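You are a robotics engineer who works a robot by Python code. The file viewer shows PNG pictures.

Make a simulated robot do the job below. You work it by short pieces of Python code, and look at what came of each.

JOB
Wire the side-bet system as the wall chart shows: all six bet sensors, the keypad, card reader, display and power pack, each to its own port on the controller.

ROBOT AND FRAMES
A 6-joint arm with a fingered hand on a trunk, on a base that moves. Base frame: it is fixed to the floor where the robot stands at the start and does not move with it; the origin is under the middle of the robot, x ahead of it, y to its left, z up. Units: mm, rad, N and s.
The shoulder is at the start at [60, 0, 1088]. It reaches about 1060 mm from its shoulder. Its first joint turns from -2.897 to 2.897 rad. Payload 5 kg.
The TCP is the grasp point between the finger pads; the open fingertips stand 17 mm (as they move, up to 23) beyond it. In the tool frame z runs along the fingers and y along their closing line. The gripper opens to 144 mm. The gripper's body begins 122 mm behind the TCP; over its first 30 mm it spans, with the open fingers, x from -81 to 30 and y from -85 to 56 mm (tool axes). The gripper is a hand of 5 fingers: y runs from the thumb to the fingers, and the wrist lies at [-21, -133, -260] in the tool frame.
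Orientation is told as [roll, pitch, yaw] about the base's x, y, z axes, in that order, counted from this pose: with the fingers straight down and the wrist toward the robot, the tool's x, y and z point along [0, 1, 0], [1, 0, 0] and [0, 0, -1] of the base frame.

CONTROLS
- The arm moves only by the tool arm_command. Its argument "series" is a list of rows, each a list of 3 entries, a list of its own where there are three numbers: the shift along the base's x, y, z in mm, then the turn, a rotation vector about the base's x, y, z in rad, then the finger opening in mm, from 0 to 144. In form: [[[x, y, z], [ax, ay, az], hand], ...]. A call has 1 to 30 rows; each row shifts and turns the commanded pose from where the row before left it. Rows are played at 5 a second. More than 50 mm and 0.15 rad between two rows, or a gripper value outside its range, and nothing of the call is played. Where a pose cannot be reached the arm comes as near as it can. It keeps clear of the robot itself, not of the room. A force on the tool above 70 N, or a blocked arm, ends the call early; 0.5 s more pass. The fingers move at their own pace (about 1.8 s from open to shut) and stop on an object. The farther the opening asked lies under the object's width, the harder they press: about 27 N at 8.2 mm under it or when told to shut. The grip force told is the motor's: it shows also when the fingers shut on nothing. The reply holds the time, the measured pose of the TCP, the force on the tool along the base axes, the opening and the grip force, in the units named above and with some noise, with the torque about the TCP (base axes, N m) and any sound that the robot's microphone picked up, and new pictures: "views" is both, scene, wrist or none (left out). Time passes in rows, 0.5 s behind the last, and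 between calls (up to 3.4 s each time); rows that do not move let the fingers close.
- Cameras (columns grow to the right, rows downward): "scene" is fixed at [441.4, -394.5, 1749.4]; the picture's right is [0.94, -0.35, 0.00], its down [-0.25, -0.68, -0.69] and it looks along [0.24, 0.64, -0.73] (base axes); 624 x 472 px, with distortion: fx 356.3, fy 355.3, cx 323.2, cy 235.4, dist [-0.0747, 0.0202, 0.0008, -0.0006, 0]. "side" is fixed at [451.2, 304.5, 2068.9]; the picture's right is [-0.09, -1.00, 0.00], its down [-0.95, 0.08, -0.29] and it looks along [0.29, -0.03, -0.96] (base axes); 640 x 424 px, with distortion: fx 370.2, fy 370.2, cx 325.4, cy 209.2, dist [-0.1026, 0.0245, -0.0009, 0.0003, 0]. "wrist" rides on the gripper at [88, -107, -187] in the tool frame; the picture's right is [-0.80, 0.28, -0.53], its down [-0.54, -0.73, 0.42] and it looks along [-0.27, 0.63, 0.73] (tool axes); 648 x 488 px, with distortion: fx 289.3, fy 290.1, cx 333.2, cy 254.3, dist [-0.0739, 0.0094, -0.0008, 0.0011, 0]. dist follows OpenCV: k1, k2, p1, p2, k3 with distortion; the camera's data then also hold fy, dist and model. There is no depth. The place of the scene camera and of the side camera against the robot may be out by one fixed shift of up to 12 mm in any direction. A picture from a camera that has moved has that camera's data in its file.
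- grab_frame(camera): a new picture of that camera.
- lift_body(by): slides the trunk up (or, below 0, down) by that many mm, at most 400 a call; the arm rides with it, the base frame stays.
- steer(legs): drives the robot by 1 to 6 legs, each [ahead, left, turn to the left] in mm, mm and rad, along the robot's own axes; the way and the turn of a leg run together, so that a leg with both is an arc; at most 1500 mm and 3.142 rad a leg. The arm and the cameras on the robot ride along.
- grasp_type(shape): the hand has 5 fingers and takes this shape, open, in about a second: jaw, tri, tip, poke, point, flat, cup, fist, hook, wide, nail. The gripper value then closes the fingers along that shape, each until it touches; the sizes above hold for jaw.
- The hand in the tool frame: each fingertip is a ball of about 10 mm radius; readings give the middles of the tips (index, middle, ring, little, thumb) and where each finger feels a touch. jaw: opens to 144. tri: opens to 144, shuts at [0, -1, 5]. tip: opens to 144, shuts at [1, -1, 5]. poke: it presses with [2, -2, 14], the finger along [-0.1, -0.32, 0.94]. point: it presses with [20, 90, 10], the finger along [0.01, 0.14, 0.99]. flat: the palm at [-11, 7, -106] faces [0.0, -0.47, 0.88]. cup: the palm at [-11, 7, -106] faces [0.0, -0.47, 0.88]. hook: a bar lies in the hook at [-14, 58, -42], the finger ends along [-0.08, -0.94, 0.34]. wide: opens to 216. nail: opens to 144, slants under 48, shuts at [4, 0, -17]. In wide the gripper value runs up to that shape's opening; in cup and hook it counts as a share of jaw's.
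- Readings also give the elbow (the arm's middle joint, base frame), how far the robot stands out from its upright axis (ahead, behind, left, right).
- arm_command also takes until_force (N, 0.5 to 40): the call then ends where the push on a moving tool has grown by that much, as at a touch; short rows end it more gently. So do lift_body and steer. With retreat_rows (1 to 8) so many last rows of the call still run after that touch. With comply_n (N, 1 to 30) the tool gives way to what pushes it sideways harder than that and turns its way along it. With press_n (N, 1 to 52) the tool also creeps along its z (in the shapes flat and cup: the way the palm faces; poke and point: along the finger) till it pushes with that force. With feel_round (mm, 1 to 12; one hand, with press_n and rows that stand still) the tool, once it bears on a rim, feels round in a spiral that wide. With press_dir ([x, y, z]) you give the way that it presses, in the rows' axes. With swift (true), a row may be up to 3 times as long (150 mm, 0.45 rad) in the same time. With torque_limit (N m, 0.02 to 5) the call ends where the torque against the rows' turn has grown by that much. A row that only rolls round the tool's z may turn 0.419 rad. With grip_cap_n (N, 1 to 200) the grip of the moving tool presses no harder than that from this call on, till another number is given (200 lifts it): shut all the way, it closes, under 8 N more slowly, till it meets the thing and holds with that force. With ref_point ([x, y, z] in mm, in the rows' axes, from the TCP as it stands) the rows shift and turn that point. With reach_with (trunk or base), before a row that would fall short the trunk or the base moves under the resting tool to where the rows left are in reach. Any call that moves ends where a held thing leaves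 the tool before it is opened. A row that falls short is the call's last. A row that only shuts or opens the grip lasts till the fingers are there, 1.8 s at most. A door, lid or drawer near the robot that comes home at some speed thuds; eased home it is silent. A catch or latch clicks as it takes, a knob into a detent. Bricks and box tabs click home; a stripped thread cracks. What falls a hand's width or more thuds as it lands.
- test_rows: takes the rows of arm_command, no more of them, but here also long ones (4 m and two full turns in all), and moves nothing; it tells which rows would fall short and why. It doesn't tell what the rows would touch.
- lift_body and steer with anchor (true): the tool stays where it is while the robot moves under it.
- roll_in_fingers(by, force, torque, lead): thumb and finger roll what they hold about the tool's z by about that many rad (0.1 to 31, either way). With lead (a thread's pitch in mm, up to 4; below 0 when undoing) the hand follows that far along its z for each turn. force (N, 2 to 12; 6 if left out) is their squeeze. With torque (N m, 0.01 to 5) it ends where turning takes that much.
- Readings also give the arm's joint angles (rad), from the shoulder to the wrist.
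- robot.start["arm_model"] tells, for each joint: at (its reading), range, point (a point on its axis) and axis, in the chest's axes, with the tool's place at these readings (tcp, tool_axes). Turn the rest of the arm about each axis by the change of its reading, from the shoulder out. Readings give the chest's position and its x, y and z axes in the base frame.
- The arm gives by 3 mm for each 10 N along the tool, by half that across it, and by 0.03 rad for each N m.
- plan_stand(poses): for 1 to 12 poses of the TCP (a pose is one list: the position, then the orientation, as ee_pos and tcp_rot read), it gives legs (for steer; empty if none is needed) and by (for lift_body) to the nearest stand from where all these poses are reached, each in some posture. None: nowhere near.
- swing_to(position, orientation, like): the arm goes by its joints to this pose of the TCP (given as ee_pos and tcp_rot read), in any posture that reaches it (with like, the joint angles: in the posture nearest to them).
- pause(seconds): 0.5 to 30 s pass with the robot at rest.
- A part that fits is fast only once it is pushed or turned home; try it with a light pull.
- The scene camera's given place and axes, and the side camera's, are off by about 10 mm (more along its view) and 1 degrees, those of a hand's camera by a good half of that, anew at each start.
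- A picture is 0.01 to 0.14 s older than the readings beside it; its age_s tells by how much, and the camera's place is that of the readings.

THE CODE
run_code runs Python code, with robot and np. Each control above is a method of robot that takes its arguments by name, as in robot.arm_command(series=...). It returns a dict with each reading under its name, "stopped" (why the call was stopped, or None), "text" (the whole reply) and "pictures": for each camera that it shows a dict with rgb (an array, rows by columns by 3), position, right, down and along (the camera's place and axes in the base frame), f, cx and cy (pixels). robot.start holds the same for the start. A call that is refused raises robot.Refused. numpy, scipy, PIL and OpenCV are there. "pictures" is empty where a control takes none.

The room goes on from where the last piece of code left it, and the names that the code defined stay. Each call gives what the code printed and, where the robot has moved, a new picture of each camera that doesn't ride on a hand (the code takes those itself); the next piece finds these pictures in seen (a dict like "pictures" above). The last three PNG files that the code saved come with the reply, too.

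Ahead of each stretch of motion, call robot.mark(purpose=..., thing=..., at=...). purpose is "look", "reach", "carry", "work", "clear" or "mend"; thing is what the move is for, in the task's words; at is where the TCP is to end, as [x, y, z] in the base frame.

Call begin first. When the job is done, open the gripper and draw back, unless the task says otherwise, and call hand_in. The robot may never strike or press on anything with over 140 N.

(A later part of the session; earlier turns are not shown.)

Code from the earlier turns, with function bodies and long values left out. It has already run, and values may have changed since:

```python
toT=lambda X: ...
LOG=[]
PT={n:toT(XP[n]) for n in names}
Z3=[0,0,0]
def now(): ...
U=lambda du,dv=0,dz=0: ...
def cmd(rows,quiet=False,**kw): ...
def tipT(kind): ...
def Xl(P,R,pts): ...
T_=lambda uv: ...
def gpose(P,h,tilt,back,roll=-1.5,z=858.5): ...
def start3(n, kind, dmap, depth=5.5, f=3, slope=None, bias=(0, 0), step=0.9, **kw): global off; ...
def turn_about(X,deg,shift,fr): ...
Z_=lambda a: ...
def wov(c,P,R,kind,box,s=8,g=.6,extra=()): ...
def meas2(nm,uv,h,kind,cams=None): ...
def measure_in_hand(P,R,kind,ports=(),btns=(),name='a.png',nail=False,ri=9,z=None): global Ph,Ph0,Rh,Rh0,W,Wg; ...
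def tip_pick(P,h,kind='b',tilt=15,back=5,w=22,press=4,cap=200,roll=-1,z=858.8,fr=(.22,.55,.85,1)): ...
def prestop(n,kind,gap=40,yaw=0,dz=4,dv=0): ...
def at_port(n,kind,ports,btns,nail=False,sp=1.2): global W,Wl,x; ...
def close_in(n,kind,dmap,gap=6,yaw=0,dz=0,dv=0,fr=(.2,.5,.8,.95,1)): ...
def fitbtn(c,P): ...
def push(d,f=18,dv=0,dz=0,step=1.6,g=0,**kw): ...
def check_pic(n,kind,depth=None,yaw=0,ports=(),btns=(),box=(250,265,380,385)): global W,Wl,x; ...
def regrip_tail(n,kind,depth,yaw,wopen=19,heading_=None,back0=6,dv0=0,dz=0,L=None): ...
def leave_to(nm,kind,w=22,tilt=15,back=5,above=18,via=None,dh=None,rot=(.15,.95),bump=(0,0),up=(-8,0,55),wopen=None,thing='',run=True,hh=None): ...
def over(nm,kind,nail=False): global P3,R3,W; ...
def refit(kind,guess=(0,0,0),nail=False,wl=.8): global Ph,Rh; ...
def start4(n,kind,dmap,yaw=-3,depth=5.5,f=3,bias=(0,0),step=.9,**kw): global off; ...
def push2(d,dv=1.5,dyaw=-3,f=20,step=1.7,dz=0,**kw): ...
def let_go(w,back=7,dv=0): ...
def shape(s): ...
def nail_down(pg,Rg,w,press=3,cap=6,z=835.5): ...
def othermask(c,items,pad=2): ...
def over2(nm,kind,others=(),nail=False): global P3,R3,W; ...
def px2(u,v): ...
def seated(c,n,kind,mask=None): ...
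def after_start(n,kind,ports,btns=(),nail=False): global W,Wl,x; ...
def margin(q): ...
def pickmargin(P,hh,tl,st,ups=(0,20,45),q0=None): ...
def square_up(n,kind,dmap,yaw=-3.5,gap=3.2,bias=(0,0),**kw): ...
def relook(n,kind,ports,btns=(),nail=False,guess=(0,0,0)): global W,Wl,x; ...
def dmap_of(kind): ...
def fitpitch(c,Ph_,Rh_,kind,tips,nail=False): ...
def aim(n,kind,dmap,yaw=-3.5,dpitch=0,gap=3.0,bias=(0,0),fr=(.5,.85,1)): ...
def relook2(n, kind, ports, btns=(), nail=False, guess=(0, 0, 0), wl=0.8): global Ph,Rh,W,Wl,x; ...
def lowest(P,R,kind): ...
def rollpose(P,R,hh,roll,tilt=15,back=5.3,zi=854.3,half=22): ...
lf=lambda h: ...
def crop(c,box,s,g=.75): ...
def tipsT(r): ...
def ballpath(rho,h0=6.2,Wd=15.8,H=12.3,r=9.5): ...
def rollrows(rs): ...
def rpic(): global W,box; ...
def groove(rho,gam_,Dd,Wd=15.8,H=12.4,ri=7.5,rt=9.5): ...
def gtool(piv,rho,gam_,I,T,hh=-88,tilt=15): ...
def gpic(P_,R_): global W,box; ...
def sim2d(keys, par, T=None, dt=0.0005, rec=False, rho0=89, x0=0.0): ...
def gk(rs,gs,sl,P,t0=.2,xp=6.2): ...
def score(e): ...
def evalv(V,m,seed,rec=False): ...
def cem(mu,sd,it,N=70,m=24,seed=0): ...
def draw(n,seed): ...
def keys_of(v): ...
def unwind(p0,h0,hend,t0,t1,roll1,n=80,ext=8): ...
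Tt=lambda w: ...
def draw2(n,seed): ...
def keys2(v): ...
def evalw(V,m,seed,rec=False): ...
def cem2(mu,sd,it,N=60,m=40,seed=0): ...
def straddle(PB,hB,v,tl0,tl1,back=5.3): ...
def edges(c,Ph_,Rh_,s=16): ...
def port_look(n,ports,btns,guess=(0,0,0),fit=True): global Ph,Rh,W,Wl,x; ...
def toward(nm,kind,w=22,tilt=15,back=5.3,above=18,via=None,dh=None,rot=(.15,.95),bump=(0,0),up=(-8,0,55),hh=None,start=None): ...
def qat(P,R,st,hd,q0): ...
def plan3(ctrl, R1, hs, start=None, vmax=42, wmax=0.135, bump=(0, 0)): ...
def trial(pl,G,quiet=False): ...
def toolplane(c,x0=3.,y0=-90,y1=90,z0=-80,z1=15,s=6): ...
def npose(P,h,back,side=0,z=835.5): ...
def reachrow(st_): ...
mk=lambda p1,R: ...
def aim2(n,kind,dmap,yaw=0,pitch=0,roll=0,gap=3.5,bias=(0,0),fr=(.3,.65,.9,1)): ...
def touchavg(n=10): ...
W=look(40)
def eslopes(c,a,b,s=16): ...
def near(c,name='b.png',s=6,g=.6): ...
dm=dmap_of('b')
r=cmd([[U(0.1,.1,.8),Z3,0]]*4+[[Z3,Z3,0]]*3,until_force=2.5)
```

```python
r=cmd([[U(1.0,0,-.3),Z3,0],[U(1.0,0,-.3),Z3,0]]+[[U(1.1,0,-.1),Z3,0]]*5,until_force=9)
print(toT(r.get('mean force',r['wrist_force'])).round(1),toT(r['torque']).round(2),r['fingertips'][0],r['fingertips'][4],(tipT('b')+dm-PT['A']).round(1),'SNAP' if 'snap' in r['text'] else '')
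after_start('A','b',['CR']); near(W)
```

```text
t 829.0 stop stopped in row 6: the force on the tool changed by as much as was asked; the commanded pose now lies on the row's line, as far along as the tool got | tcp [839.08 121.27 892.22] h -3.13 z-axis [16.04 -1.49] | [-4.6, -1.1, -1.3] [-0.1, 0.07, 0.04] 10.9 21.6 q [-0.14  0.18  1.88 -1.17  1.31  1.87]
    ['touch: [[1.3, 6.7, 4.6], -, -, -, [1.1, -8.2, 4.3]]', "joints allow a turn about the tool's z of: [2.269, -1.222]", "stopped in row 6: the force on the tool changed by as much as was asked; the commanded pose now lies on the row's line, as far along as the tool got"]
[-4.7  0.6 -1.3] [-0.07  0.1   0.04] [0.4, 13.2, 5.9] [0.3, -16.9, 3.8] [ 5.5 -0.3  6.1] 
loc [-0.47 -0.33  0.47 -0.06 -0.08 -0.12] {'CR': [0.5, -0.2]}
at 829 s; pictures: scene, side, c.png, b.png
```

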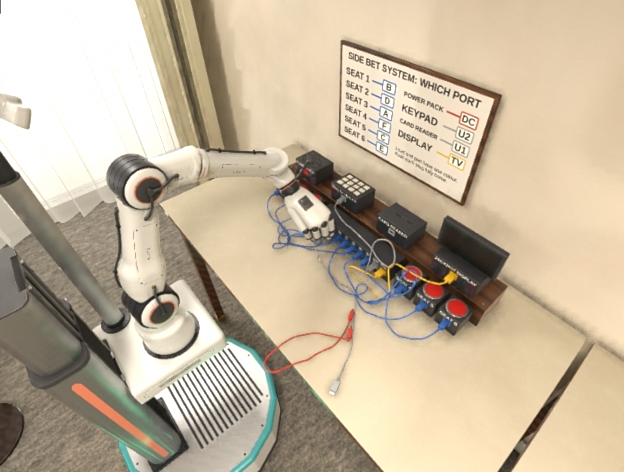

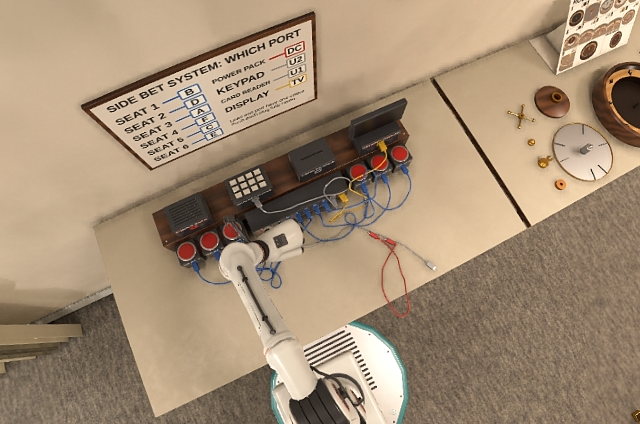

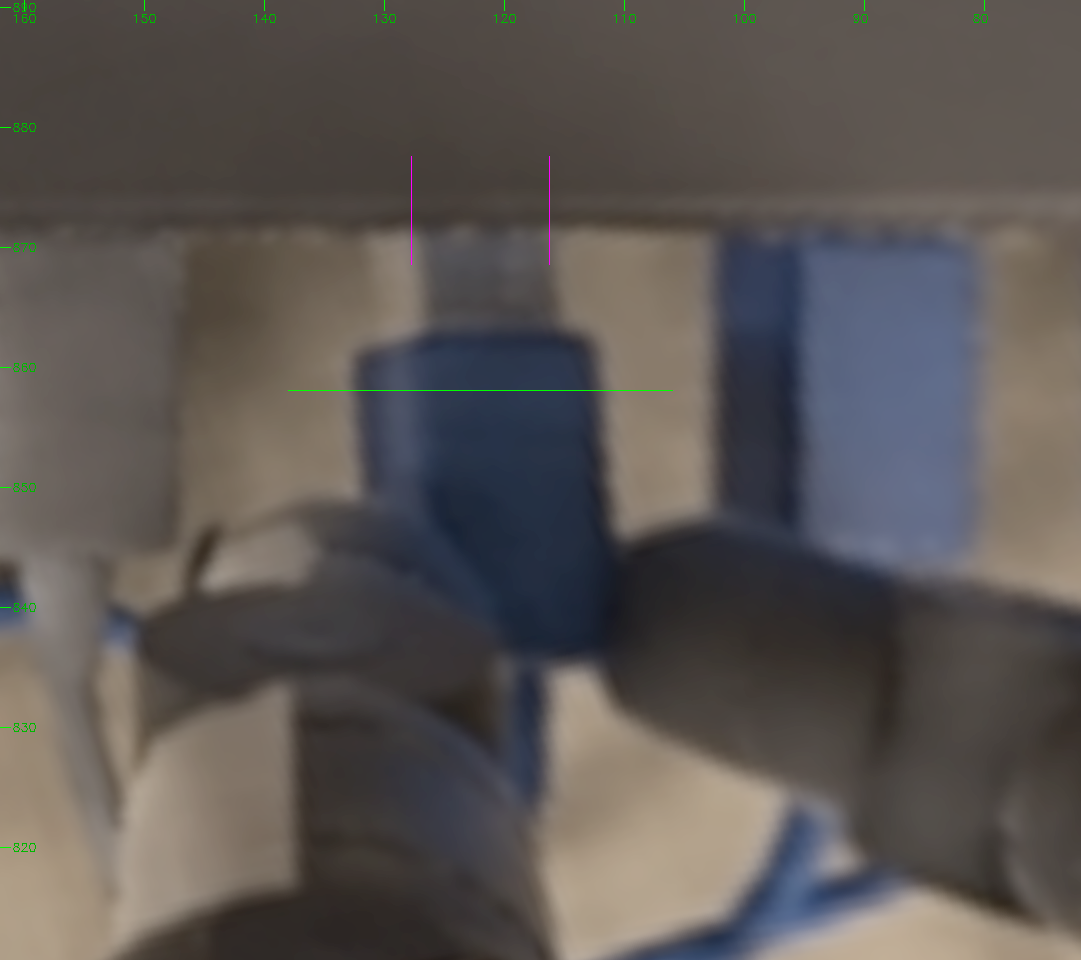

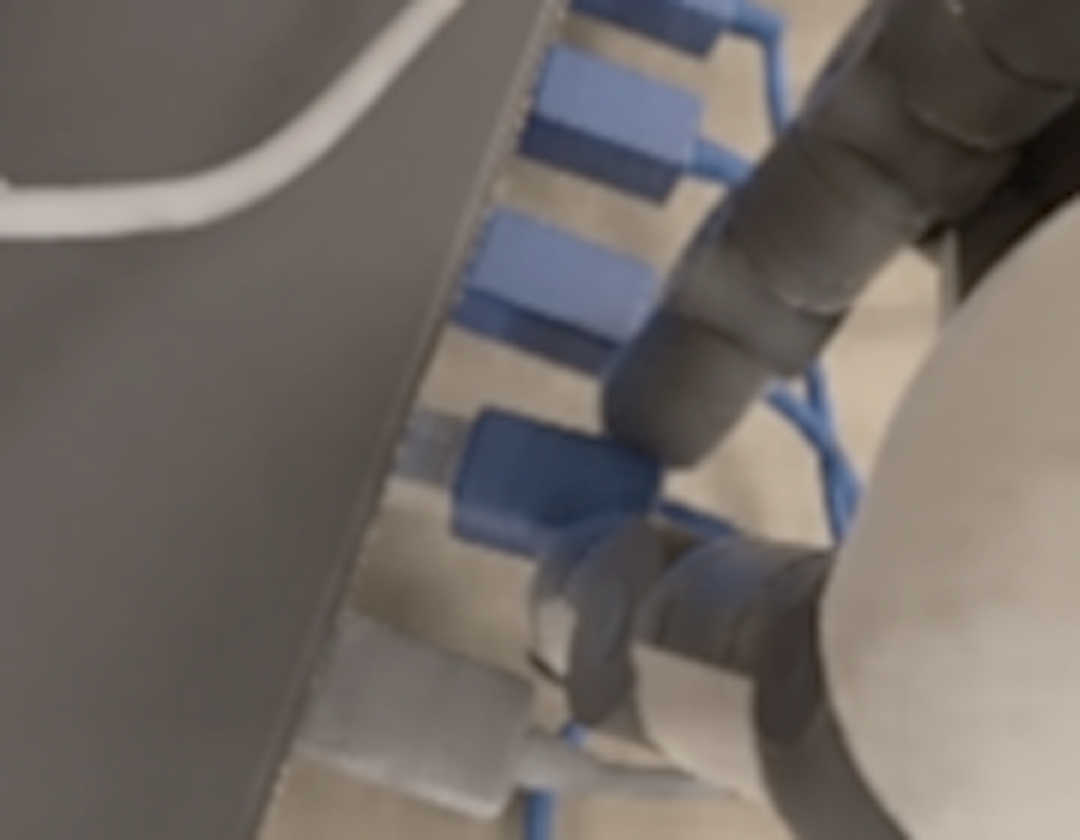

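```python
for i,(rows,kw,r) in enumerate(LOG):
    tot=np.sum([toT(x[0]) for x in rows],0); p=toT(r['ee_pos'])
    if p[0]>815 and p[2]<1000 and (np.linalg.norm(tot)<22) and i<len(LOG)-12:
        import re
        m=re.search(r'row (\d+)',r['stopped'] or '')
        print(i,'%s/%d'%(m.group(1) if m else '-',len(rows)),tot.round(0).astype(int).tolist(),'g',rows[-1][2],'f',kw.get('until_force'),'|',p.round(1).tolist(),'F',toT(r['wrist_force']).round(0).astype(int).tolist(),'w',r['gripper_width'],round(r['grip_force']),'SNAP' if 'snap' in r['text'] else '')
```

```text
8 -/10 [12, 0, 0] g 0 f 20 | [852.8, -192.2, 885.1] F [-10, 2, 3] w 8.8 28 SNAP
9 -/2 [-3, 0, 0] g 23 f None | [854.0, -192.9, 885.5] F [0, 0, 0] w 22.5 0 
23 -/7 [12, 0, 0] g 0 f 4 | [925.2, 158.1, 955.2] F [-3, 0, 0] w 6.8 16 
24 -/8 [12, 0, 0] g 0 f 12 | [937.9, 157.2, 954.9] F [-4, 0, 1] w 6.9 16 
25 -/5 [-12, 0, -7] g 0 f None | [925.0, 157.5, 948.9] F [-2, -1, 2] w 12.6 20 
26 -/7 [10, 0, 0] g 0 f 16 | [933.4, 158.9, 947.9] F [-10, 0, 3] w 12.0 20 SNAP
27 -/2 [-3, 0, 0] g 26 f None | [932.9, 158.0, 947.7] F [-1, 0, -1] w 16.3 0 
33 -/8 [13, -1, 0] g 0 f 4.5 | [843.1, -77.4, 864.2] F [-2, 0, 0] w 11.6 18 
34 -/8 [12, 0, 0] g 0 f 15 | [852.8, -79.1, 864.4] F [-12, 0, 1] w 11.2 18 SNAP
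35 -/3 [-3, 0, 0] g 26 f None | [853.8, -79.4, 865.4] F [-1, 0, 0] w 23.2 0 
53 -/7 [11, 1, 0] g 0 f 4.5 | [928.8, -289.7, 964.2] F [-3, -1, 0] w 16.7 23 
54 5/8 [11, 0, 0] g 0 f 15 | [932.6, -292.7, 965.2] F [1, 0, -1] w 12.6 27 
72 8/9 [16, -1, 0] g 0 f 4.5 | [926.0, -290.3, 943.5] F [-2, 0, -1] w 14.1 20 
73 -/2 [0, 0, 0] g 0 f None | [925.5, -294.4, 943.0] F [0, 1, 0] w 13.5 20 
75 -/17 [0, 0, -8] g 0 f 1.3 | [928.2, -291.0, 977.1] F [0, 0, 0] w 13.5 20 
76 6/11 [1, 0, -6] g 0 f 1.3 | [931.0, -289.9, 977.4] F [-1, -1, 1] w 13.5 20 
77 -/4 [0, 0, 0] g 0 f None | [931.0, -289.9, 977.4] F [0, 1, 1] w 13.5 20 
79 -/2 [0, 1, 0] g 0.0 f None | [918.6, -290.5, 945.7] F [-1, 0, 0] w 13.5 20 
80 6/7 [10, -1, -1] g 0 f 4.5 | [926.3, -291.7, 943.3] F [-1, 2, 1] w 13.6 20 
81 6/6 [7, 1, 1] g 0 f 8 | [927.8, -290.3, 944.5] F [-4, 1, 1] w 13.5 20 
82 -/7 [10, 0, 0] g 0 f 14 | [934.2, -292.4, 944.0] F [-13, 1, 2] w 13.6 20 SNAP
83 -/3 [-4, 0, 0] g 31 f None | [934.6, -292.3, 943.7] F [0, 0, 0] w 31.8 0 
90 8/10 [20, 1, 1] g 0 f 4.5 | [840.1, -39.2, 886.0] F [-1, 0, 1] w 10.4 27 
91 -/4 [0, 0, 0] g 0 f None | [840.1, -39.2, 886.0] F [-2, 1, -1] w 10.4 27 
92 -/2 [-3, 1, 3] g 0 f None | [835.0, -39.8, 887.6] F [0, -1, 0] w 10.4 27 
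93 -/4 [6, -1, 0] g 0 f None | [839.5, -40.7, 888.6] F [-7, 1, 2] w 10.4 27 
94 8/16 [0, -4, -7] g 0 f 1.7 | [840.6, -41.9, 885.3] F [-3, -1, 1] w 10.6 27 
102 13/13 [19, 0, 0] g 0 f 2.8 | [845.3, -42.2, 886.9] F [-1, 0, 0] w 10.6 27 
103 -/9 [13, 0, 0] g 0 f 15 | [852.5, -43.5, 886.7] F [-12, 2, 2] w 10.5 27 
104 -/3 [3, 0, 1] g 0 f 10 | [855.9, -43.3, 887.1] F [-13, 0, 1] w 10.5 27 
105 -/3 [3, 0, 0] g 0 f 9 | [858.9, -42.3, 886.9] F [-16, 1, 2] w 10.5 26 SNAP
106 -/3 [-6, 0, 0] g 16 f None | [857.4, -41.3, 887.5] F [-5, 3, 0] w 15.2 0 
119 -/4 [6, -1, 0] g 0.0 f 3 | [837.1, -112.6, 885.8] F [-3, -1, 0] w 12.3 20 
135 10/11 [10, 1, 2] g 0 f 3 | [845.2, -113.5, 880.2] F [-2, -2, -1] w 14.6 16 
136 8/8 [5, 1, 0] g 0 f 4 | [845.8, -112.6, 879.6] F [-3, -1, 1] w 14.3 16 
137 -/3 [-2, -1, 0] g 0.0 f None | [843.6, -113.4, 880.8] F [-1, 0, -1] w 14.3 16 
138 8/9 [6, 0, 0] g 0 f 3.5 | [845.9, -113.6, 881.7] F [-1, 1, 0] w 14.2 16 
139 -/2 [0, 2, 0] g 0 f None | [846.7, -111.7, 881.8] F [-2, -2, 0] w 14.2 16 
140 7/7 [8, 1, 0] g 0 f 7 | [848.4, -111.5, 880.7] F [-4, -2, 1] w 14.4 16 
141 -/7 [9, 1, 0] g 0 f 13 | [855.5, -110.2, 879.6] F [-13, 0, 0] w 13.9 16 
142 -/5 [2, 4, 0] g 0 f 9 | [855.7, -109.0, 880.9] F [-14, -6, 0] w 13.8 16 
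144 -/5 [2, 4, 0] g 0 f None | [832.5, -112.1, 881.8] F [-6, -2, -1] w 0.1 9 
145 -/5 [6, 1, 0] g 0 f 13 | [834.4, -112.2, 881.1] F [-16, -2, 0] w 0.1 9 SNAP
146 -/3 [-8, 0, 8] g 13 f None | [831.7, -109.9, 890.4] F [0, 0, -1] w 16.4 0 
Traceback (most recent call last):
  File "code482", line 6, in <module>
    print(i,'%s/%d'%(m.group(1) if m else '-',len(rows)),tot.round(0).astype(int).tolist(),'g',rows[-1][2],'f',kw.get('until_force'),'|',p.round(1).tolist(),'F',toT(r['wrist_force']).round(0).astype(int).tolist(),'w',r['gripper_width'],round(r['grip_force']),'SNAP' if 'snap' in r['text'] else '')
                                                                                               ~~~~^^^^
IndexError: list index out of range
at 829 s; pictures: none, as the robot has not moved
```

```python
for i,(rows,kw,r) in enumerate(LOG):
    if i<147 or not len(rows): continue
    tot=np.sum([toT(x[0]) for x in rows],0); p=toT(r['ee_pos'])
    if p[0]>815 and p[2]<1000 and (np.linalg.norm(tot)<22) and i<len(LOG)-12:
        m=re.search(r'row (\d+)',r['stopped'] or '')
        print(i,'%s/%d'%(m.group(1) if m else '-',len(rows)),tot.round(0).astype(int).tolist(),'g',rows[-1][2],'f',kw.get('until_force'),'|',p.round(1).tolist(),'F',toT(r['wrist_force']).round(0).astype(int).tolist(),'w',r['gripper_width'],round(r['grip_force']),'SNAP' if 'snap' in r['text'] else '')
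```

```text
156 12/12 [13, 0, 1] g 0 f 3 | [840.0, -354.3, 887.2] F [-1, -2, -1] w 10.4 25 
157 10/12 [19, 0, 0] g 0 f 17 | [847.2, -352.7, 887.7] F [-6, -2, 0] w 9.5 27 
158 -/10 [12, 5, 0] g 0 f 19 | [851.5, -350.8, 886.7] F [-18, -6, 3] w 10.6 27 
160 -/4 [1, 7, 0] g 0 f None | [830.4, -350.5, 882.8] F [-2, -1, 0] w 8.6 10 
161 9/9 [13, 0, 0] g 0 f 19 | [834.9, -351.4, 880.3] F [-6, -1, -1] w 5.6 27 SNAP
162 -/2 [-3, 0, 0] g 22 f None | [832.5, -351.5, 881.4] F [0, 0, 1] w 22.2 0 
168 12/12 [14, 0, 1] g 0 f 3 | [841.7, -10.1, 886.9] F [-2, -2, 0] w 11.0 22 
169 -/11 [18, 2, 0] g 0.0 f 20 | [856.1, -7.9, 886.4] F [-13, -3, 4] w 8.9 27 SNAP
170 -/3 [-7, -1, 0] g 17 f None | [852.6, -6.6, 886.7] F [1, 1, 0] w 18.2 0 
186 10/12 [13, -1, 0] g 0 f 3 | [838.5, 24.7, 885.6] F [-2, 0, 0] w 12.3 16 
187 -/3 [-3, 0, 0] g 0.0 f None | [835.3, 23.2, 886.4] F [0, 0, -1] w 12.2 12 
188 12/12 [9, 0, -1] g 0 f 3 | [840.4, 24.1, 886.6] F [-2, 0, 0] w 11.8 19 
189 -/10 [17, 1, 0] g 0.0 f 20 | [852.0, 24.1, 885.5] F [-13, -2, 2] w 11.0 27 SNAP
190 -/3 [-6, 0, 0] g 17 f None | [851.5, 25.3, 885.6] F [0, 1, 1] w 18.1 0 
197 -/3 [4, 2, 0] g 0.0 f None | [834.9, 351.0, 886.6] F [0, 0, 0] w 7.4 12 
198 -/3 [1, -2, -2] g 0.0 f None | [835.8, 348.9, 884.2] F [0, 1, 0] w 8.4 12 
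199 11/12 [10, 0, 0] g 0 f 3 | [841.8, 345.7, 884.9] F [-1, -5, -1] w 7.8 23 
201 -/4 [-7, 0, 0] g 22.5 f None | [820.4, 348.9, 865.4] F [0, 0, 0] w 23.1 0 
256 -/4 [9, 2, -1] g 0.0 f None | [833.0, 352.8, 885.9] F [-1, 0, 0] w 9.2 6 
257 11/12 [10, -1, -1] g 0 f 3 | [841.2, 349.9, 886.6] F [-1, -1, 0] w 10.4 11 
258 -/10 [17, 1, 0] g 0.0 f 20 | [852.9, 350.5, 885.1] F [-12, -3, 2] w 10.2 21 SNAP
259 -/3 [-6, -1, 0] g 21 f None | [851.8, 352.5, 885.5] F [1, 0, 0] w 17.2 0 
262 -/4 [2, 4, -17] g 22.0 f 4 | [816.3, 539.0, 859.5] F [1, 0, 0] w 22.0 0 
263 -/3 [0, 0, 0] g 0 f None | [816.1, 538.8, 858.0] F [0, -1, 3] w 12.1 28 
265 8/12 [18, 0, 0] g 0 f 3 | [838.8, 431.1, 885.8] F [-3, 0, 0] w 11.5 9 
266 -/2 [-2, 0, 0] g 0.0 f None | [837.9, 431.4, 884.1] F [1, 0, 0] w 10.2 6 
267 10/11 [8, -1, 0] g 0 f 3 | [843.0, 430.9, 885.8] F [-2, -1, -1] w 11.6 12 
268 -/10 [16, 0, 0] g 0.0 f 20 | [852.8, 430.1, 886.9] F [-13, -1, 2] w 9.6 23 SNAP
269 -/3 [-6, 0, 0] g 21 f None | [852.4, 431.5, 885.1] F [0, 0, 0] w 17.8 0 
274 -/3 [8, -1, 1] g 0.0 f None | [835.7, 269.2, 886.8] F [1, 0, 0] w 9.1 12 
275 11/12 [10, 0, -1] g 0 f 3 | [842.4, 269.0, 887.8] F [-1, 1, 0] w 7.0 13 
276 -/10 [16, 0, 0] g 0.0 f 20 | [853.3, 271.1, 886.8] F [-12, -3, 0] w 8.3 22 SNAP
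277 -/3 [-6, 0, 0] g 21 f None | [851.9, 271.5, 885.8] F [1, -1, 0] w 17.6 0 
284 -/3 [7, 0, -1] g 0.0 f None | [835.7, 59.5, 885.0] F [0, 0, 0] w 10.0 12 
285 9/12 [9, -1, 1] g 0 f 3 | [839.2, 59.2, 886.6] F [0, 0, 0] w 10.3 9 
286 7/11 [6, -1, -1] g 0 f 3 | [837.8, 58.1, 886.4] F [-3, 0, 0] w 9.1 13 
287 -/11 [7, 2, 0] g 0 f 5 | [845.9, 58.3, 886.4] F [-4, 1, 2] w 11.2 16 
288 -/7 [11, -1, 0] g 0.0 f 20 | [851.9, 56.3, 888.0] F [-16, 0, 2] w 10.4 22 SNAP
289 -/3 [-7, 2, 0] g 17 f None | [849.8, 60.1, 886.3] F [1, -1, 1] w 16.2 0 
297 12/12 [11, -1, 0] g 0 f 3 | [843.1, -269.6, 886.8] F [0, 0, 0] w 11.2 12 
298 -/9 [15, 0, 0] g 0.0 f 20 | [853.3, -268.8, 887.7] F [-11, -1, 1] w 9.1 22 SNAP
299 -/3 [-6, 0, 0] g 21 f None | [849.5, -267.4, 885.7] F [0, 1, 0] w 21.9 0 
310 12/12 [18, 0, 1] g 0 f 3.5 | [844.8, 154.8, 866.9] F [-3, 1, 0] w 10.4 10 
311 -/7 [10, 0, 0] g 0 f 16 | [851.0, 156.3, 865.9] F [-11, -2, 2] w 9.7 19 SNAP
312 -/3 [-4, 0, 0] g 24 f None | [850.4, 154.7, 864.5] F [0, 0, -1] w 18.2 0 
313 -/1 [0, 0, 0] g 24 f None | [850.1, 154.6, 864.6] F [-1, 0, 0] w 25.0 0 
320 -/3 [8, 1, -1] g 0.0 f None | [834.9, 92.8, 885.5] F [0, -1, -1] w 11.8 12 
321 11/12 [9, 0, 0] g 0 f 3.3 | [841.0, 91.1, 885.7] F [-1, -1, 0] w 13.8 10 
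322 -/9 [15, 0, 0] g 0.0 f 20 | [852.6, 89.1, 885.7] F [-10, -3, 2] w 12.8 22 SNAP
323 -/3 [-6, 1, 0] g 17.5 f None | [850.9, 93.0, 885.1] F [1, -1, 2] w 16.5 0
at 829 s; pictures: none, as the robot has not moved
```

```python
r=cmd([[U(-.9,0,.3),Z3,0],[U(-.8,0,.3),Z3,0],[U(-.6,0,.2),Z3,0]]+[[Z3,Z3,0]]*3)
print(toT(r.get('mean force',r['wrist_force'])).round(1),toT(r['torque']).round(2),r['fingertips'][0],r['fingertips'][4],(tipT('b')+dm-PT['A']).round(1))
after_start('A','b',['CR'])
```

```text
t 830.3 stop None | tcp [836.83 121.39 893.07] h -3.13 z-axis [16.04 -1.49] | [-0.1, 0.4, -2.9] [-0.11, 0.04, 0.07] 10.9 22.3 q [-0.14  0.17  1.88 -1.16  1.31  1.87]
    ['mean force: [-0.56, 0.56, -3.27]', 'touch: [[0.5, 7.1, 5.0], -, -, -, [0.7, -8.0, 3.2]]', "joints allow a turn about the tool's z of: [2.269, -1.222]"]
[-0.3  0.7 -3.3] [-0.09  0.08  0.07] [0.4, 13.2, 5.9] [1.4, -17.2, 4.5] [4.1 0.1 6.1]
loc [-0.02 -0.23  0.52 -0.07 -0.06 -0.03] {'CR': [0.1, -0.3]}
at 830 s; pictures: scene, side, c.png
```

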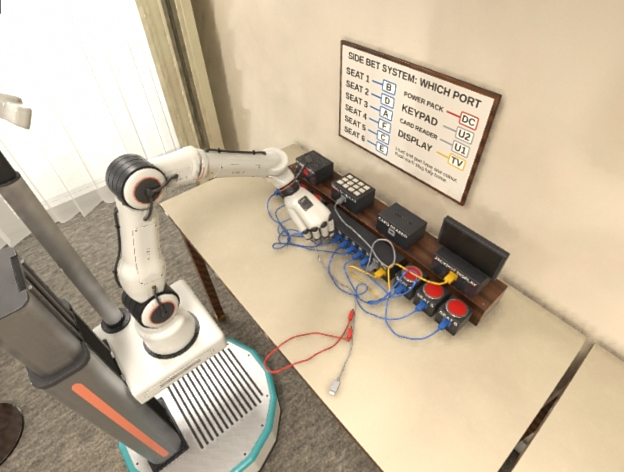

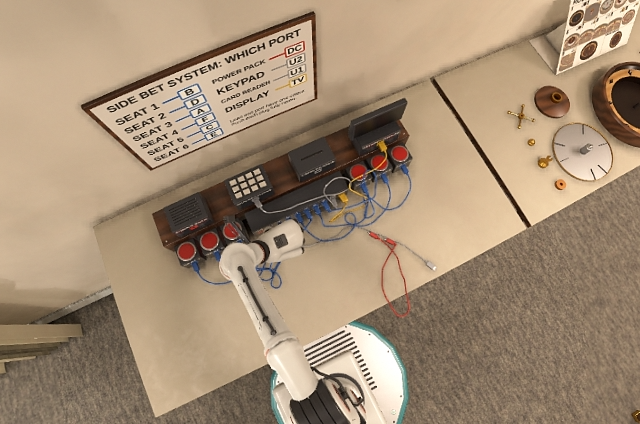

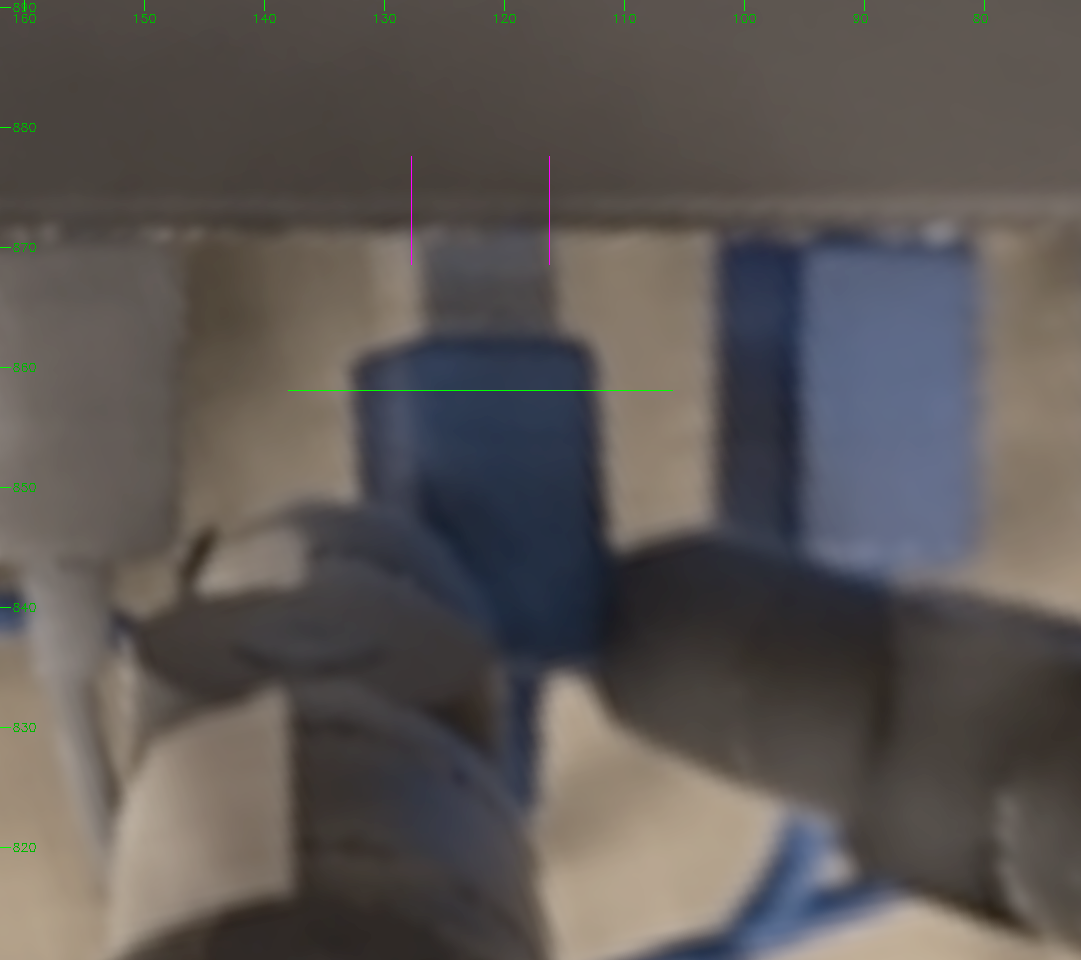

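```python
r=cmd([[Z3,Z3,0]]*2+[[U(-.6,0,.4),Z3,0],[U(-.8,0,.4),Z3,0],[U(-.8,0,.3),Z3,0],[U(-.8,0,.2),Z3,0]]+[[Z3,Z3,0]]*2,grip_cap_n=2)
print(toT(r.get('mean force',r['wrist_force'])).round(1),toT(r['torque']).round(2),r['fingertips'][0],r['fingertips'][4],(tipT('b')+dm-PT['A']).round(1))
after_start('A','b',['CR']); near(W)
```

```text
t 832.3 stop None | tcp [834.26 121.35 894.41] h -3.15 z-axis [16.06 -1.47] | [2.1, 1.5, -0.5] [-0.03, -0.01, -0.01] 11.9 2.6 q [-0.14  0.16  1.89 -1.16  1.31  1.87]
    ['mean force: [1.93, 0.74, -1.02]', 'touch: [[1.2, 5.3, 5.8], -, -, -, [0.5, -10.4, 6.2]]', "joints allow a turn about the tool's z of: [2.269, -1.222]"]
[ 2.1 -0.  -1. ] [-0.03  0.   -0.01] [0.9, 15.1, 6.1] [1.1, -18.8, 3.3] [ 2.2 -0.4  8.1]
loc [-0.44 -0.29  0.36 -0.04 -0.07 -0.11] {'CR': [0.4, -0.2]}
at 832 s; pictures: scene, side, c.png, b.png
```

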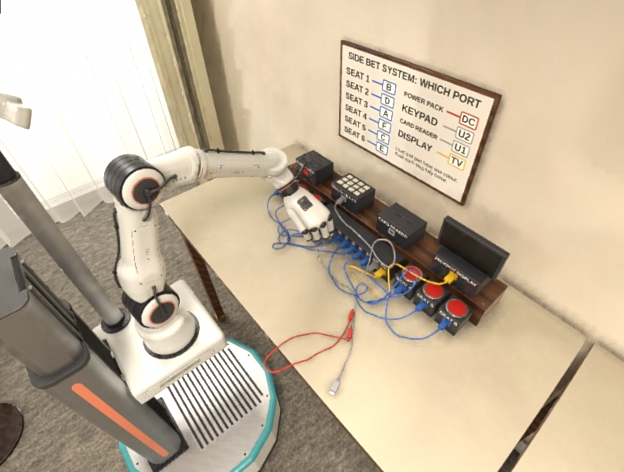

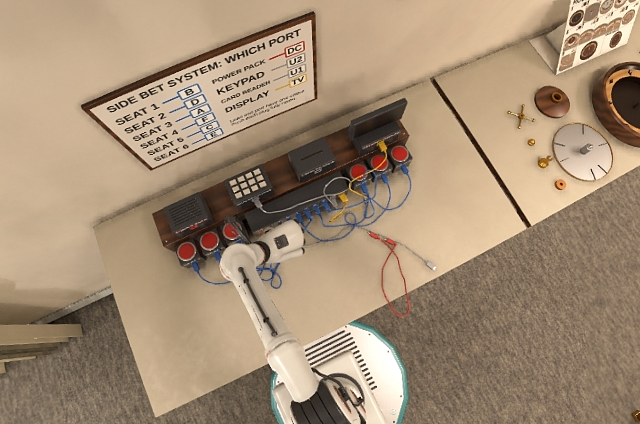

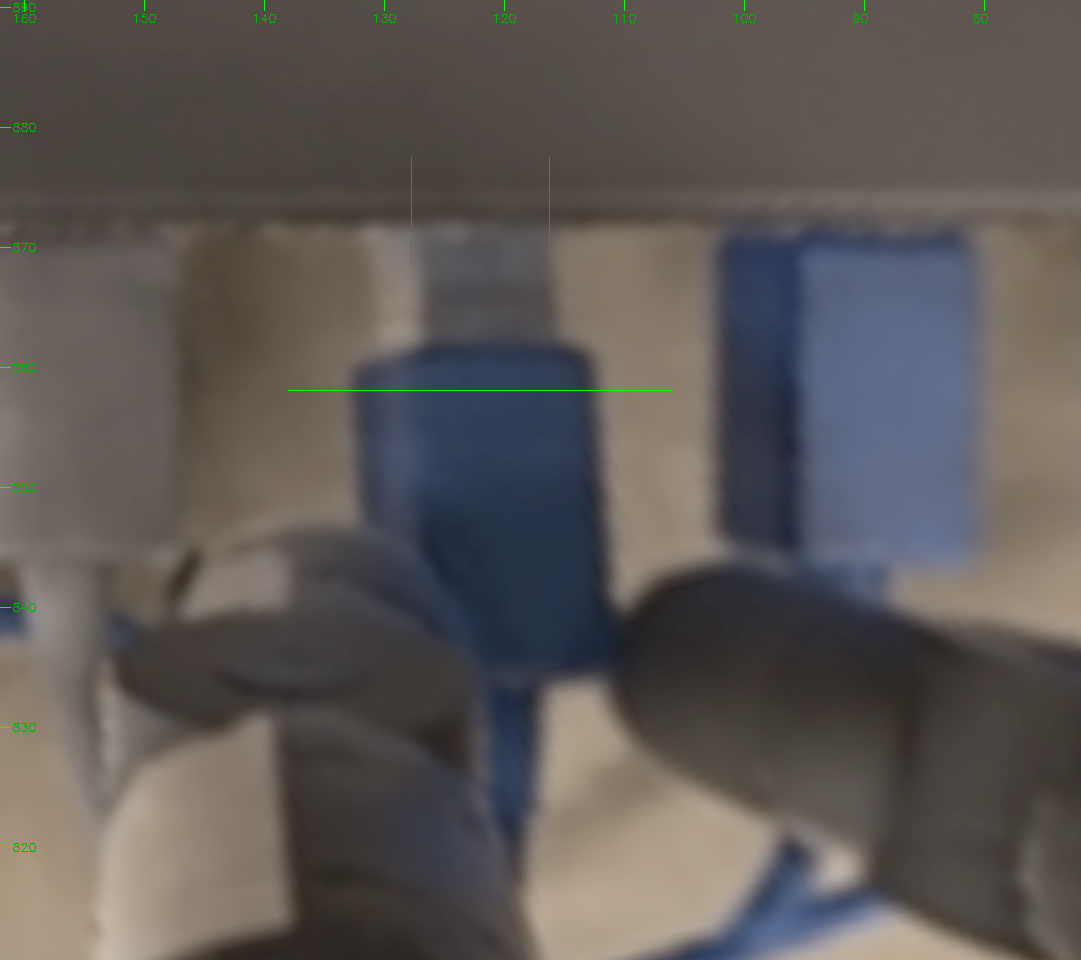

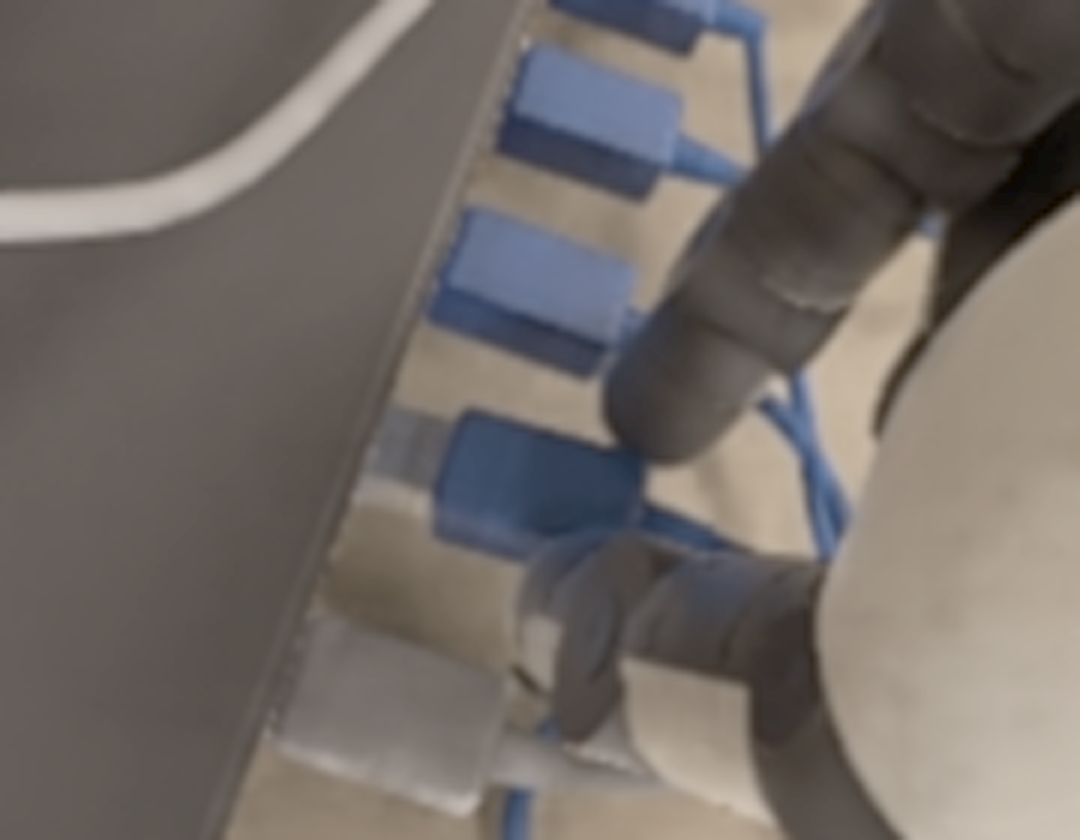

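```python
r=cmd([[U(.5,0,-.2),Z3,0],[U(.2,0,-.3),Z3,0],[U(.2,-.1,-.9),Z3,0],[U(.2,-.1,-1.1),Z3,0],[U(.3,-.1,-1.0),Z3,0],[U(.6,0,-.5),Z3,0]]+[[U(1.0,0,-.15),Z3,0]]*6,grip_cap_n=12,until_force=8)
print(toT(r.get('mean force',r['wrist_force'])).round(1),toT(r['torque']).round(2),r['fingertips'][0],r['fingertips'][4],(tipT('b')+dm-PT['A']).round(1))
after_start('A','b',['CR']); near(W)
```

```text
t 835.4 stop stopped in row 12: the force on the tool changed by as much as was asked; the commanded pose now lies on the row's line, as far along as the tool got | tcp [838.02 121.   890.23] h -3.17 z-axis [16.08 -1.45] | [-2.8, 0.1, 0.3] [0.04, -0.01, -0.02] 10.6 11.6 q [-0.13  0.17  1.89 -1.16  1.3   1.88]
    ['touch: [[0.6, 8.3, 6.0], -, -, -, [0.7, -8.7, 4.7]]', "joints allow a turn about the tool's z of: [2.269, -1.222]", "stopped in row 12: the force on the tool changed by as much as was asked; the commanded pose now lies on the row's line, as far along as the tool got"]
[-2.6  1.1  0.3] [ 0.03 -0.02 -0.02] [1.1, 14.1, 6.4] [0.1, -17.6, 4.4] [ 4.7 -0.5  4.5]
loc [-0.04 -0.27  0.61 -0.08 -0.06 -0.04] {'CR': [0.2, -0.4]}
at 835 s; pictures: scene, side, c.png, b.png
```

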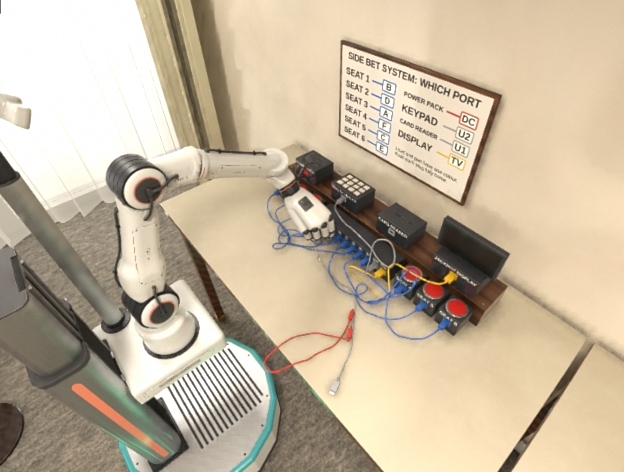

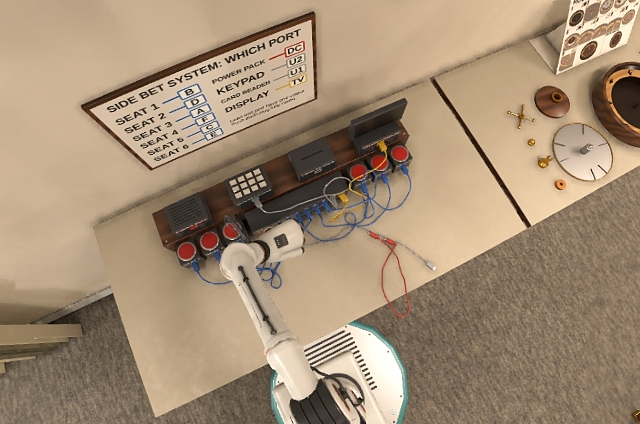

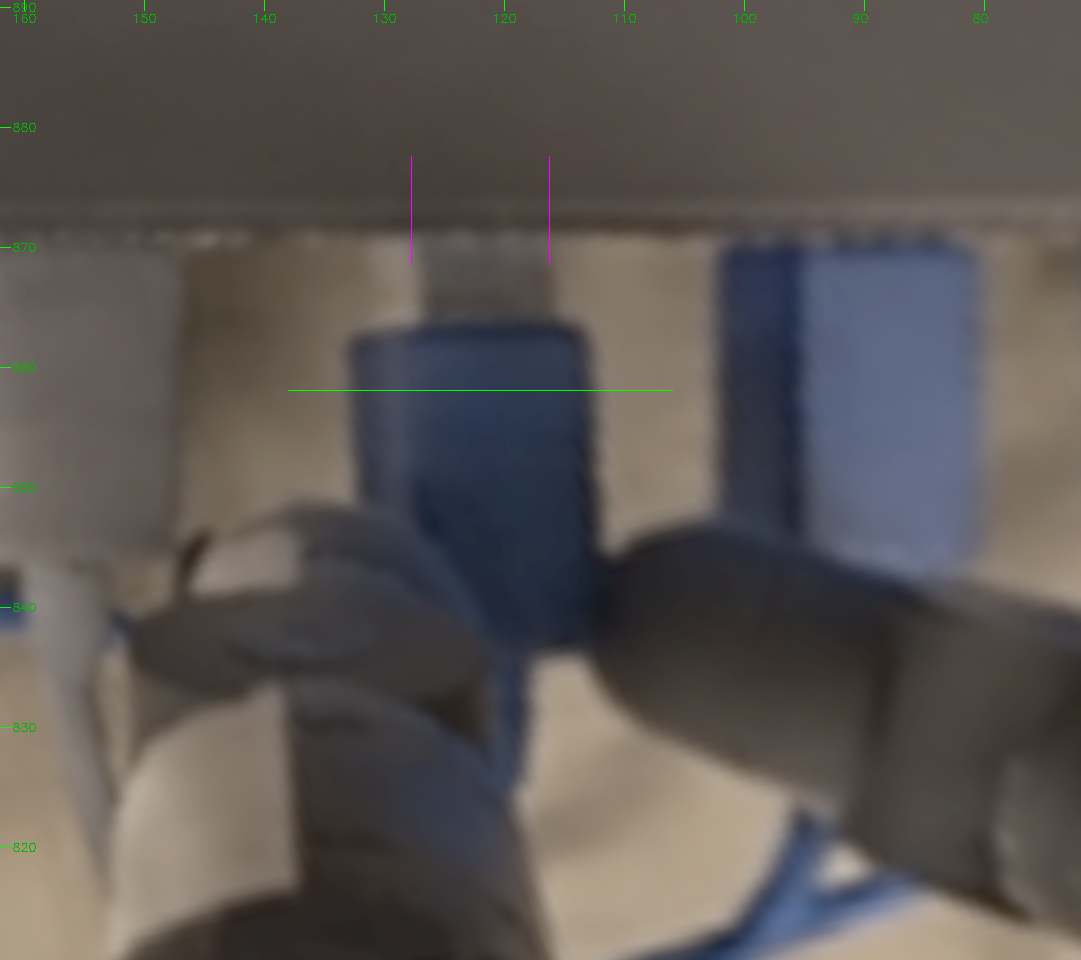

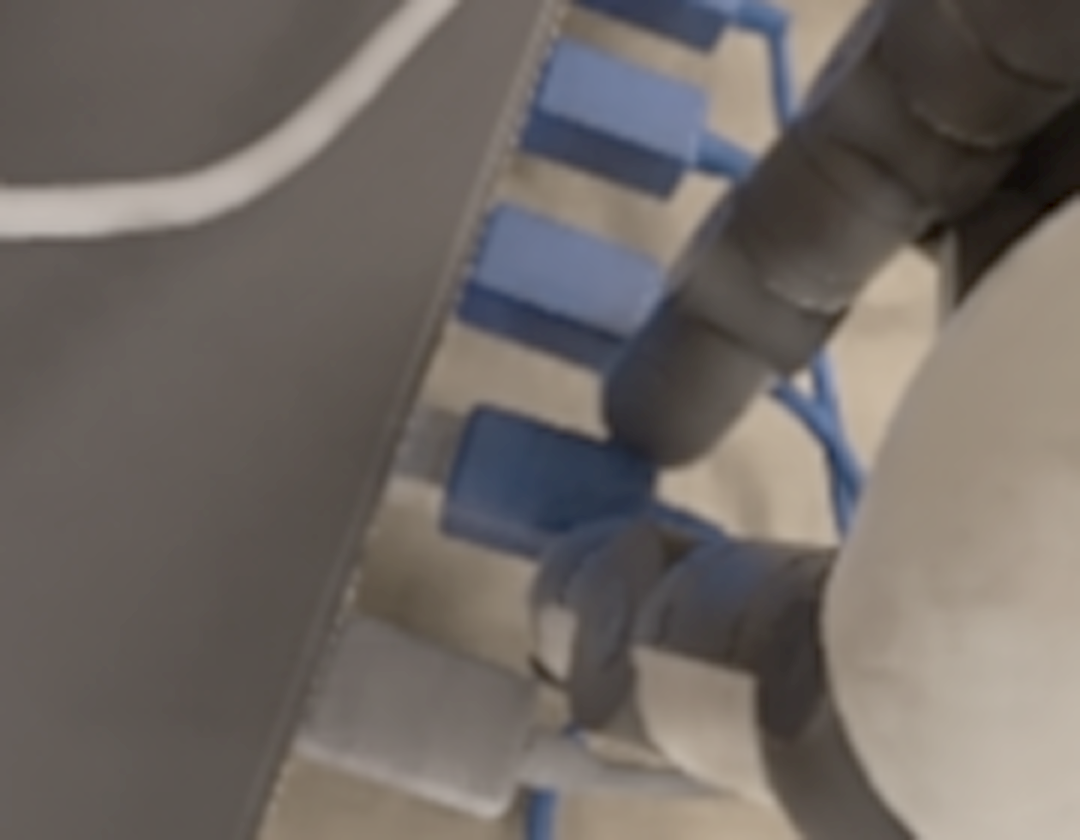

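```python
r=cmd([[U(-.7,0,.2),Z3,0],[U(-.4,0,.3),Z3,0],[U(-.6,0,.4),Z3,0],[U(-.9,0,.3),Z3,0],[U(-1.1,0,.1),Z3,0],[U(-1.3,0,-.3),Z3,0]],grip_cap_n=1)
print(toT(r.get('mean force',r['wrist_force'])).round(1),toT(r['torque']).round(2),r['fingertips'][0],r['fingertips'][4],(tipT('b')+dm-PT['A']).round(1))
after_start('A','b',['CR']); near(W)
```

```text
t 837.0 stop None | tcp [832.95 120.74 891.23] h -3.17 z-axis [16.09 -1.44] | [0.3, -0.1, -0.7] [0.01, -0.02, 0.02] 9.6 1.1 q [-0.14  0.16  1.9  -1.16  1.3   1.88]
    ['touch: [[0.7, 5.3, 9.0], -, -, -, [0.2, -10.2, 8.8]]', "joints allow a turn about the tool's z of: [2.269, -1.222]"]
[ 0.2 -0.2 -0.7] [ 0.   -0.02  0.02] [1.6, 15.4, 5.8] [1.5, -18.9, 4.9] [ 0.1 -1.3  5.2]
loc [ 0.12 -0.16  0.44 -0.06 -0.04  0.  ] {'CR': [0.0, -0.3]}
at 837 s; pictures: scene, side, c.png, b.png
```

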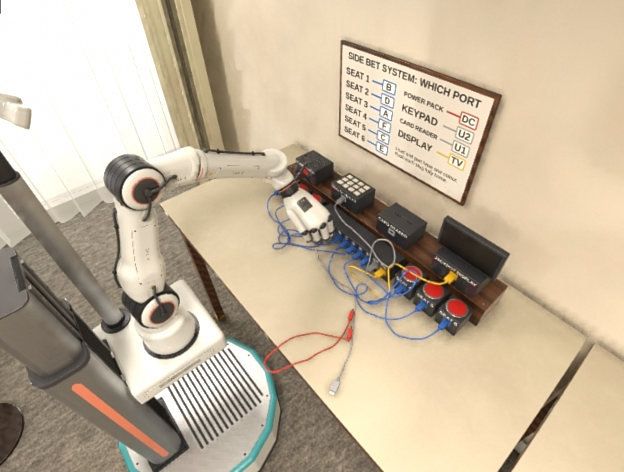

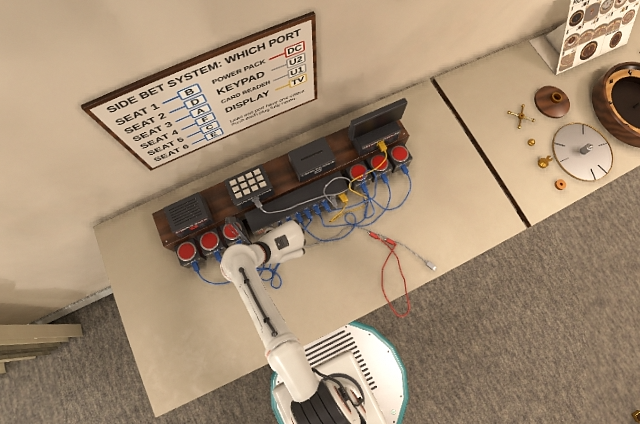

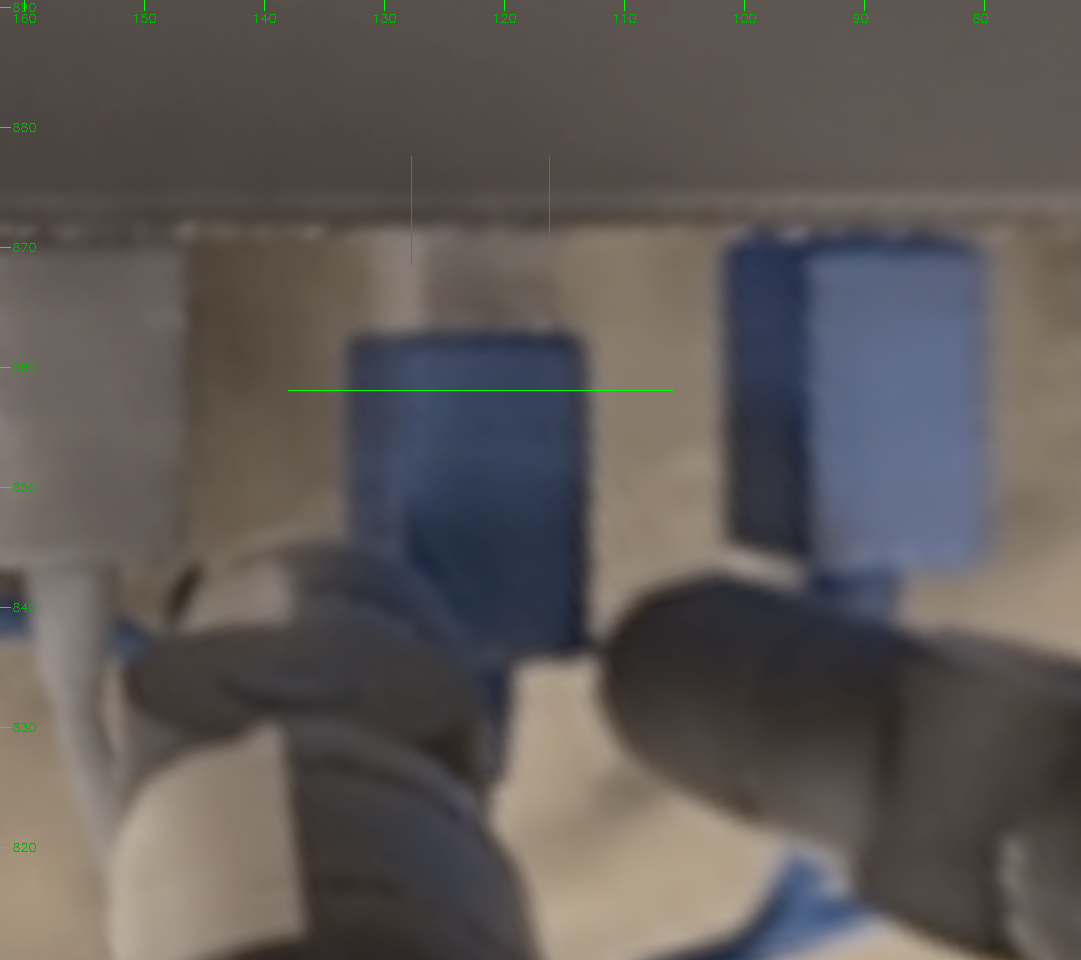

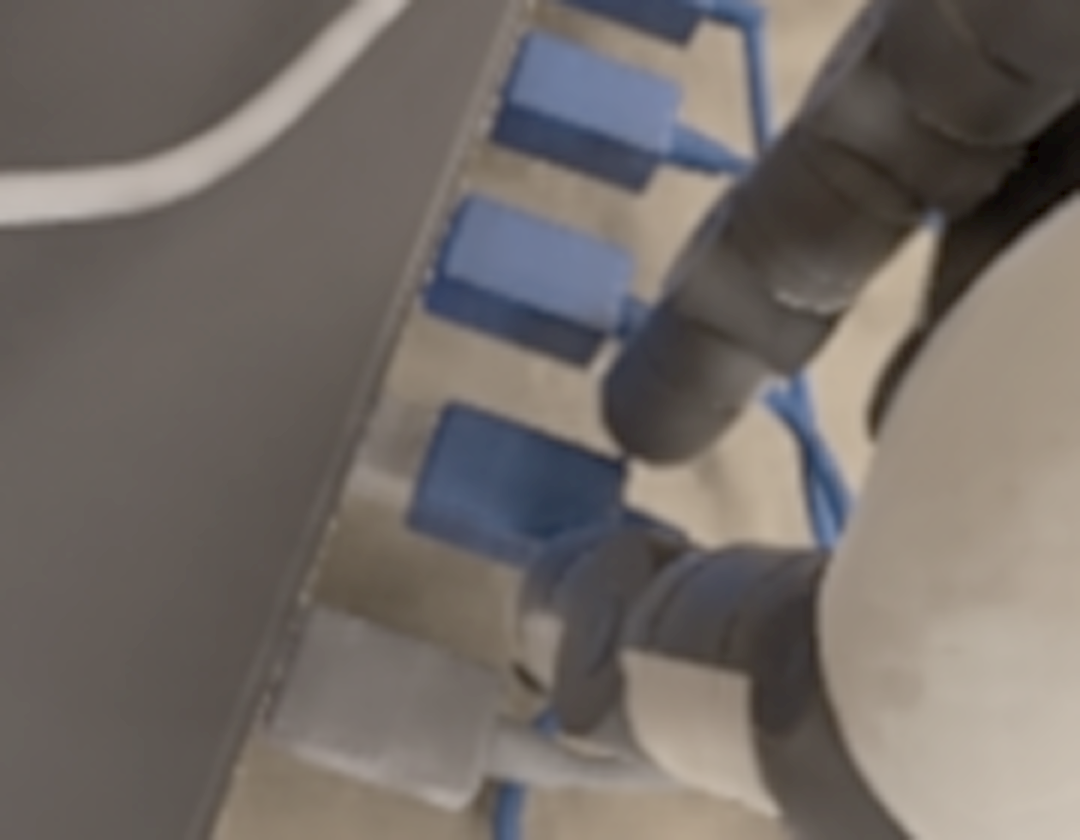

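```python
p=now()[0]; d=np.array([824.9,121.0,882.6])-p; print(d)
fu=np.diff([0,.18,.5,.8,1,1]); fz=np.diff([0,0,.12,.45,.85,1])
rows=[[U(d[0]*a,d[1]*a,d[2]*b),Z3,14.0] for a,b in zip(fu,fz)]
r=cmd(rows,grip_cap_n=5)
after_start('A','b',['CR']); near(W); print(r['fingertips'][0],r['fingertips'][4])
```

```text
[-8.05  0.26 -8.63]
t 838.5 stop None | tcp [825.11 121.09 882.84] h -3.17 z-axis [16.09 -1.44] | [-0.2, 1.0, 0.8] [0.06, 0.01, 0.0] 14.8 0.0 q [-0.14  0.15  1.94 -1.16  1.28  1.91]
    ["joints allow a turn about the tool's z of: [2.269, -5.236]"]
loc [ 0.    0.01 -0.02  0.    0.    0.  ] {'CR': [-0.0, 0.0]}
[0.6, 17.7, 6.0] [1.2, -19.7, 3.8]
at 838 s; pictures: scene, side, c.png, b.png
```

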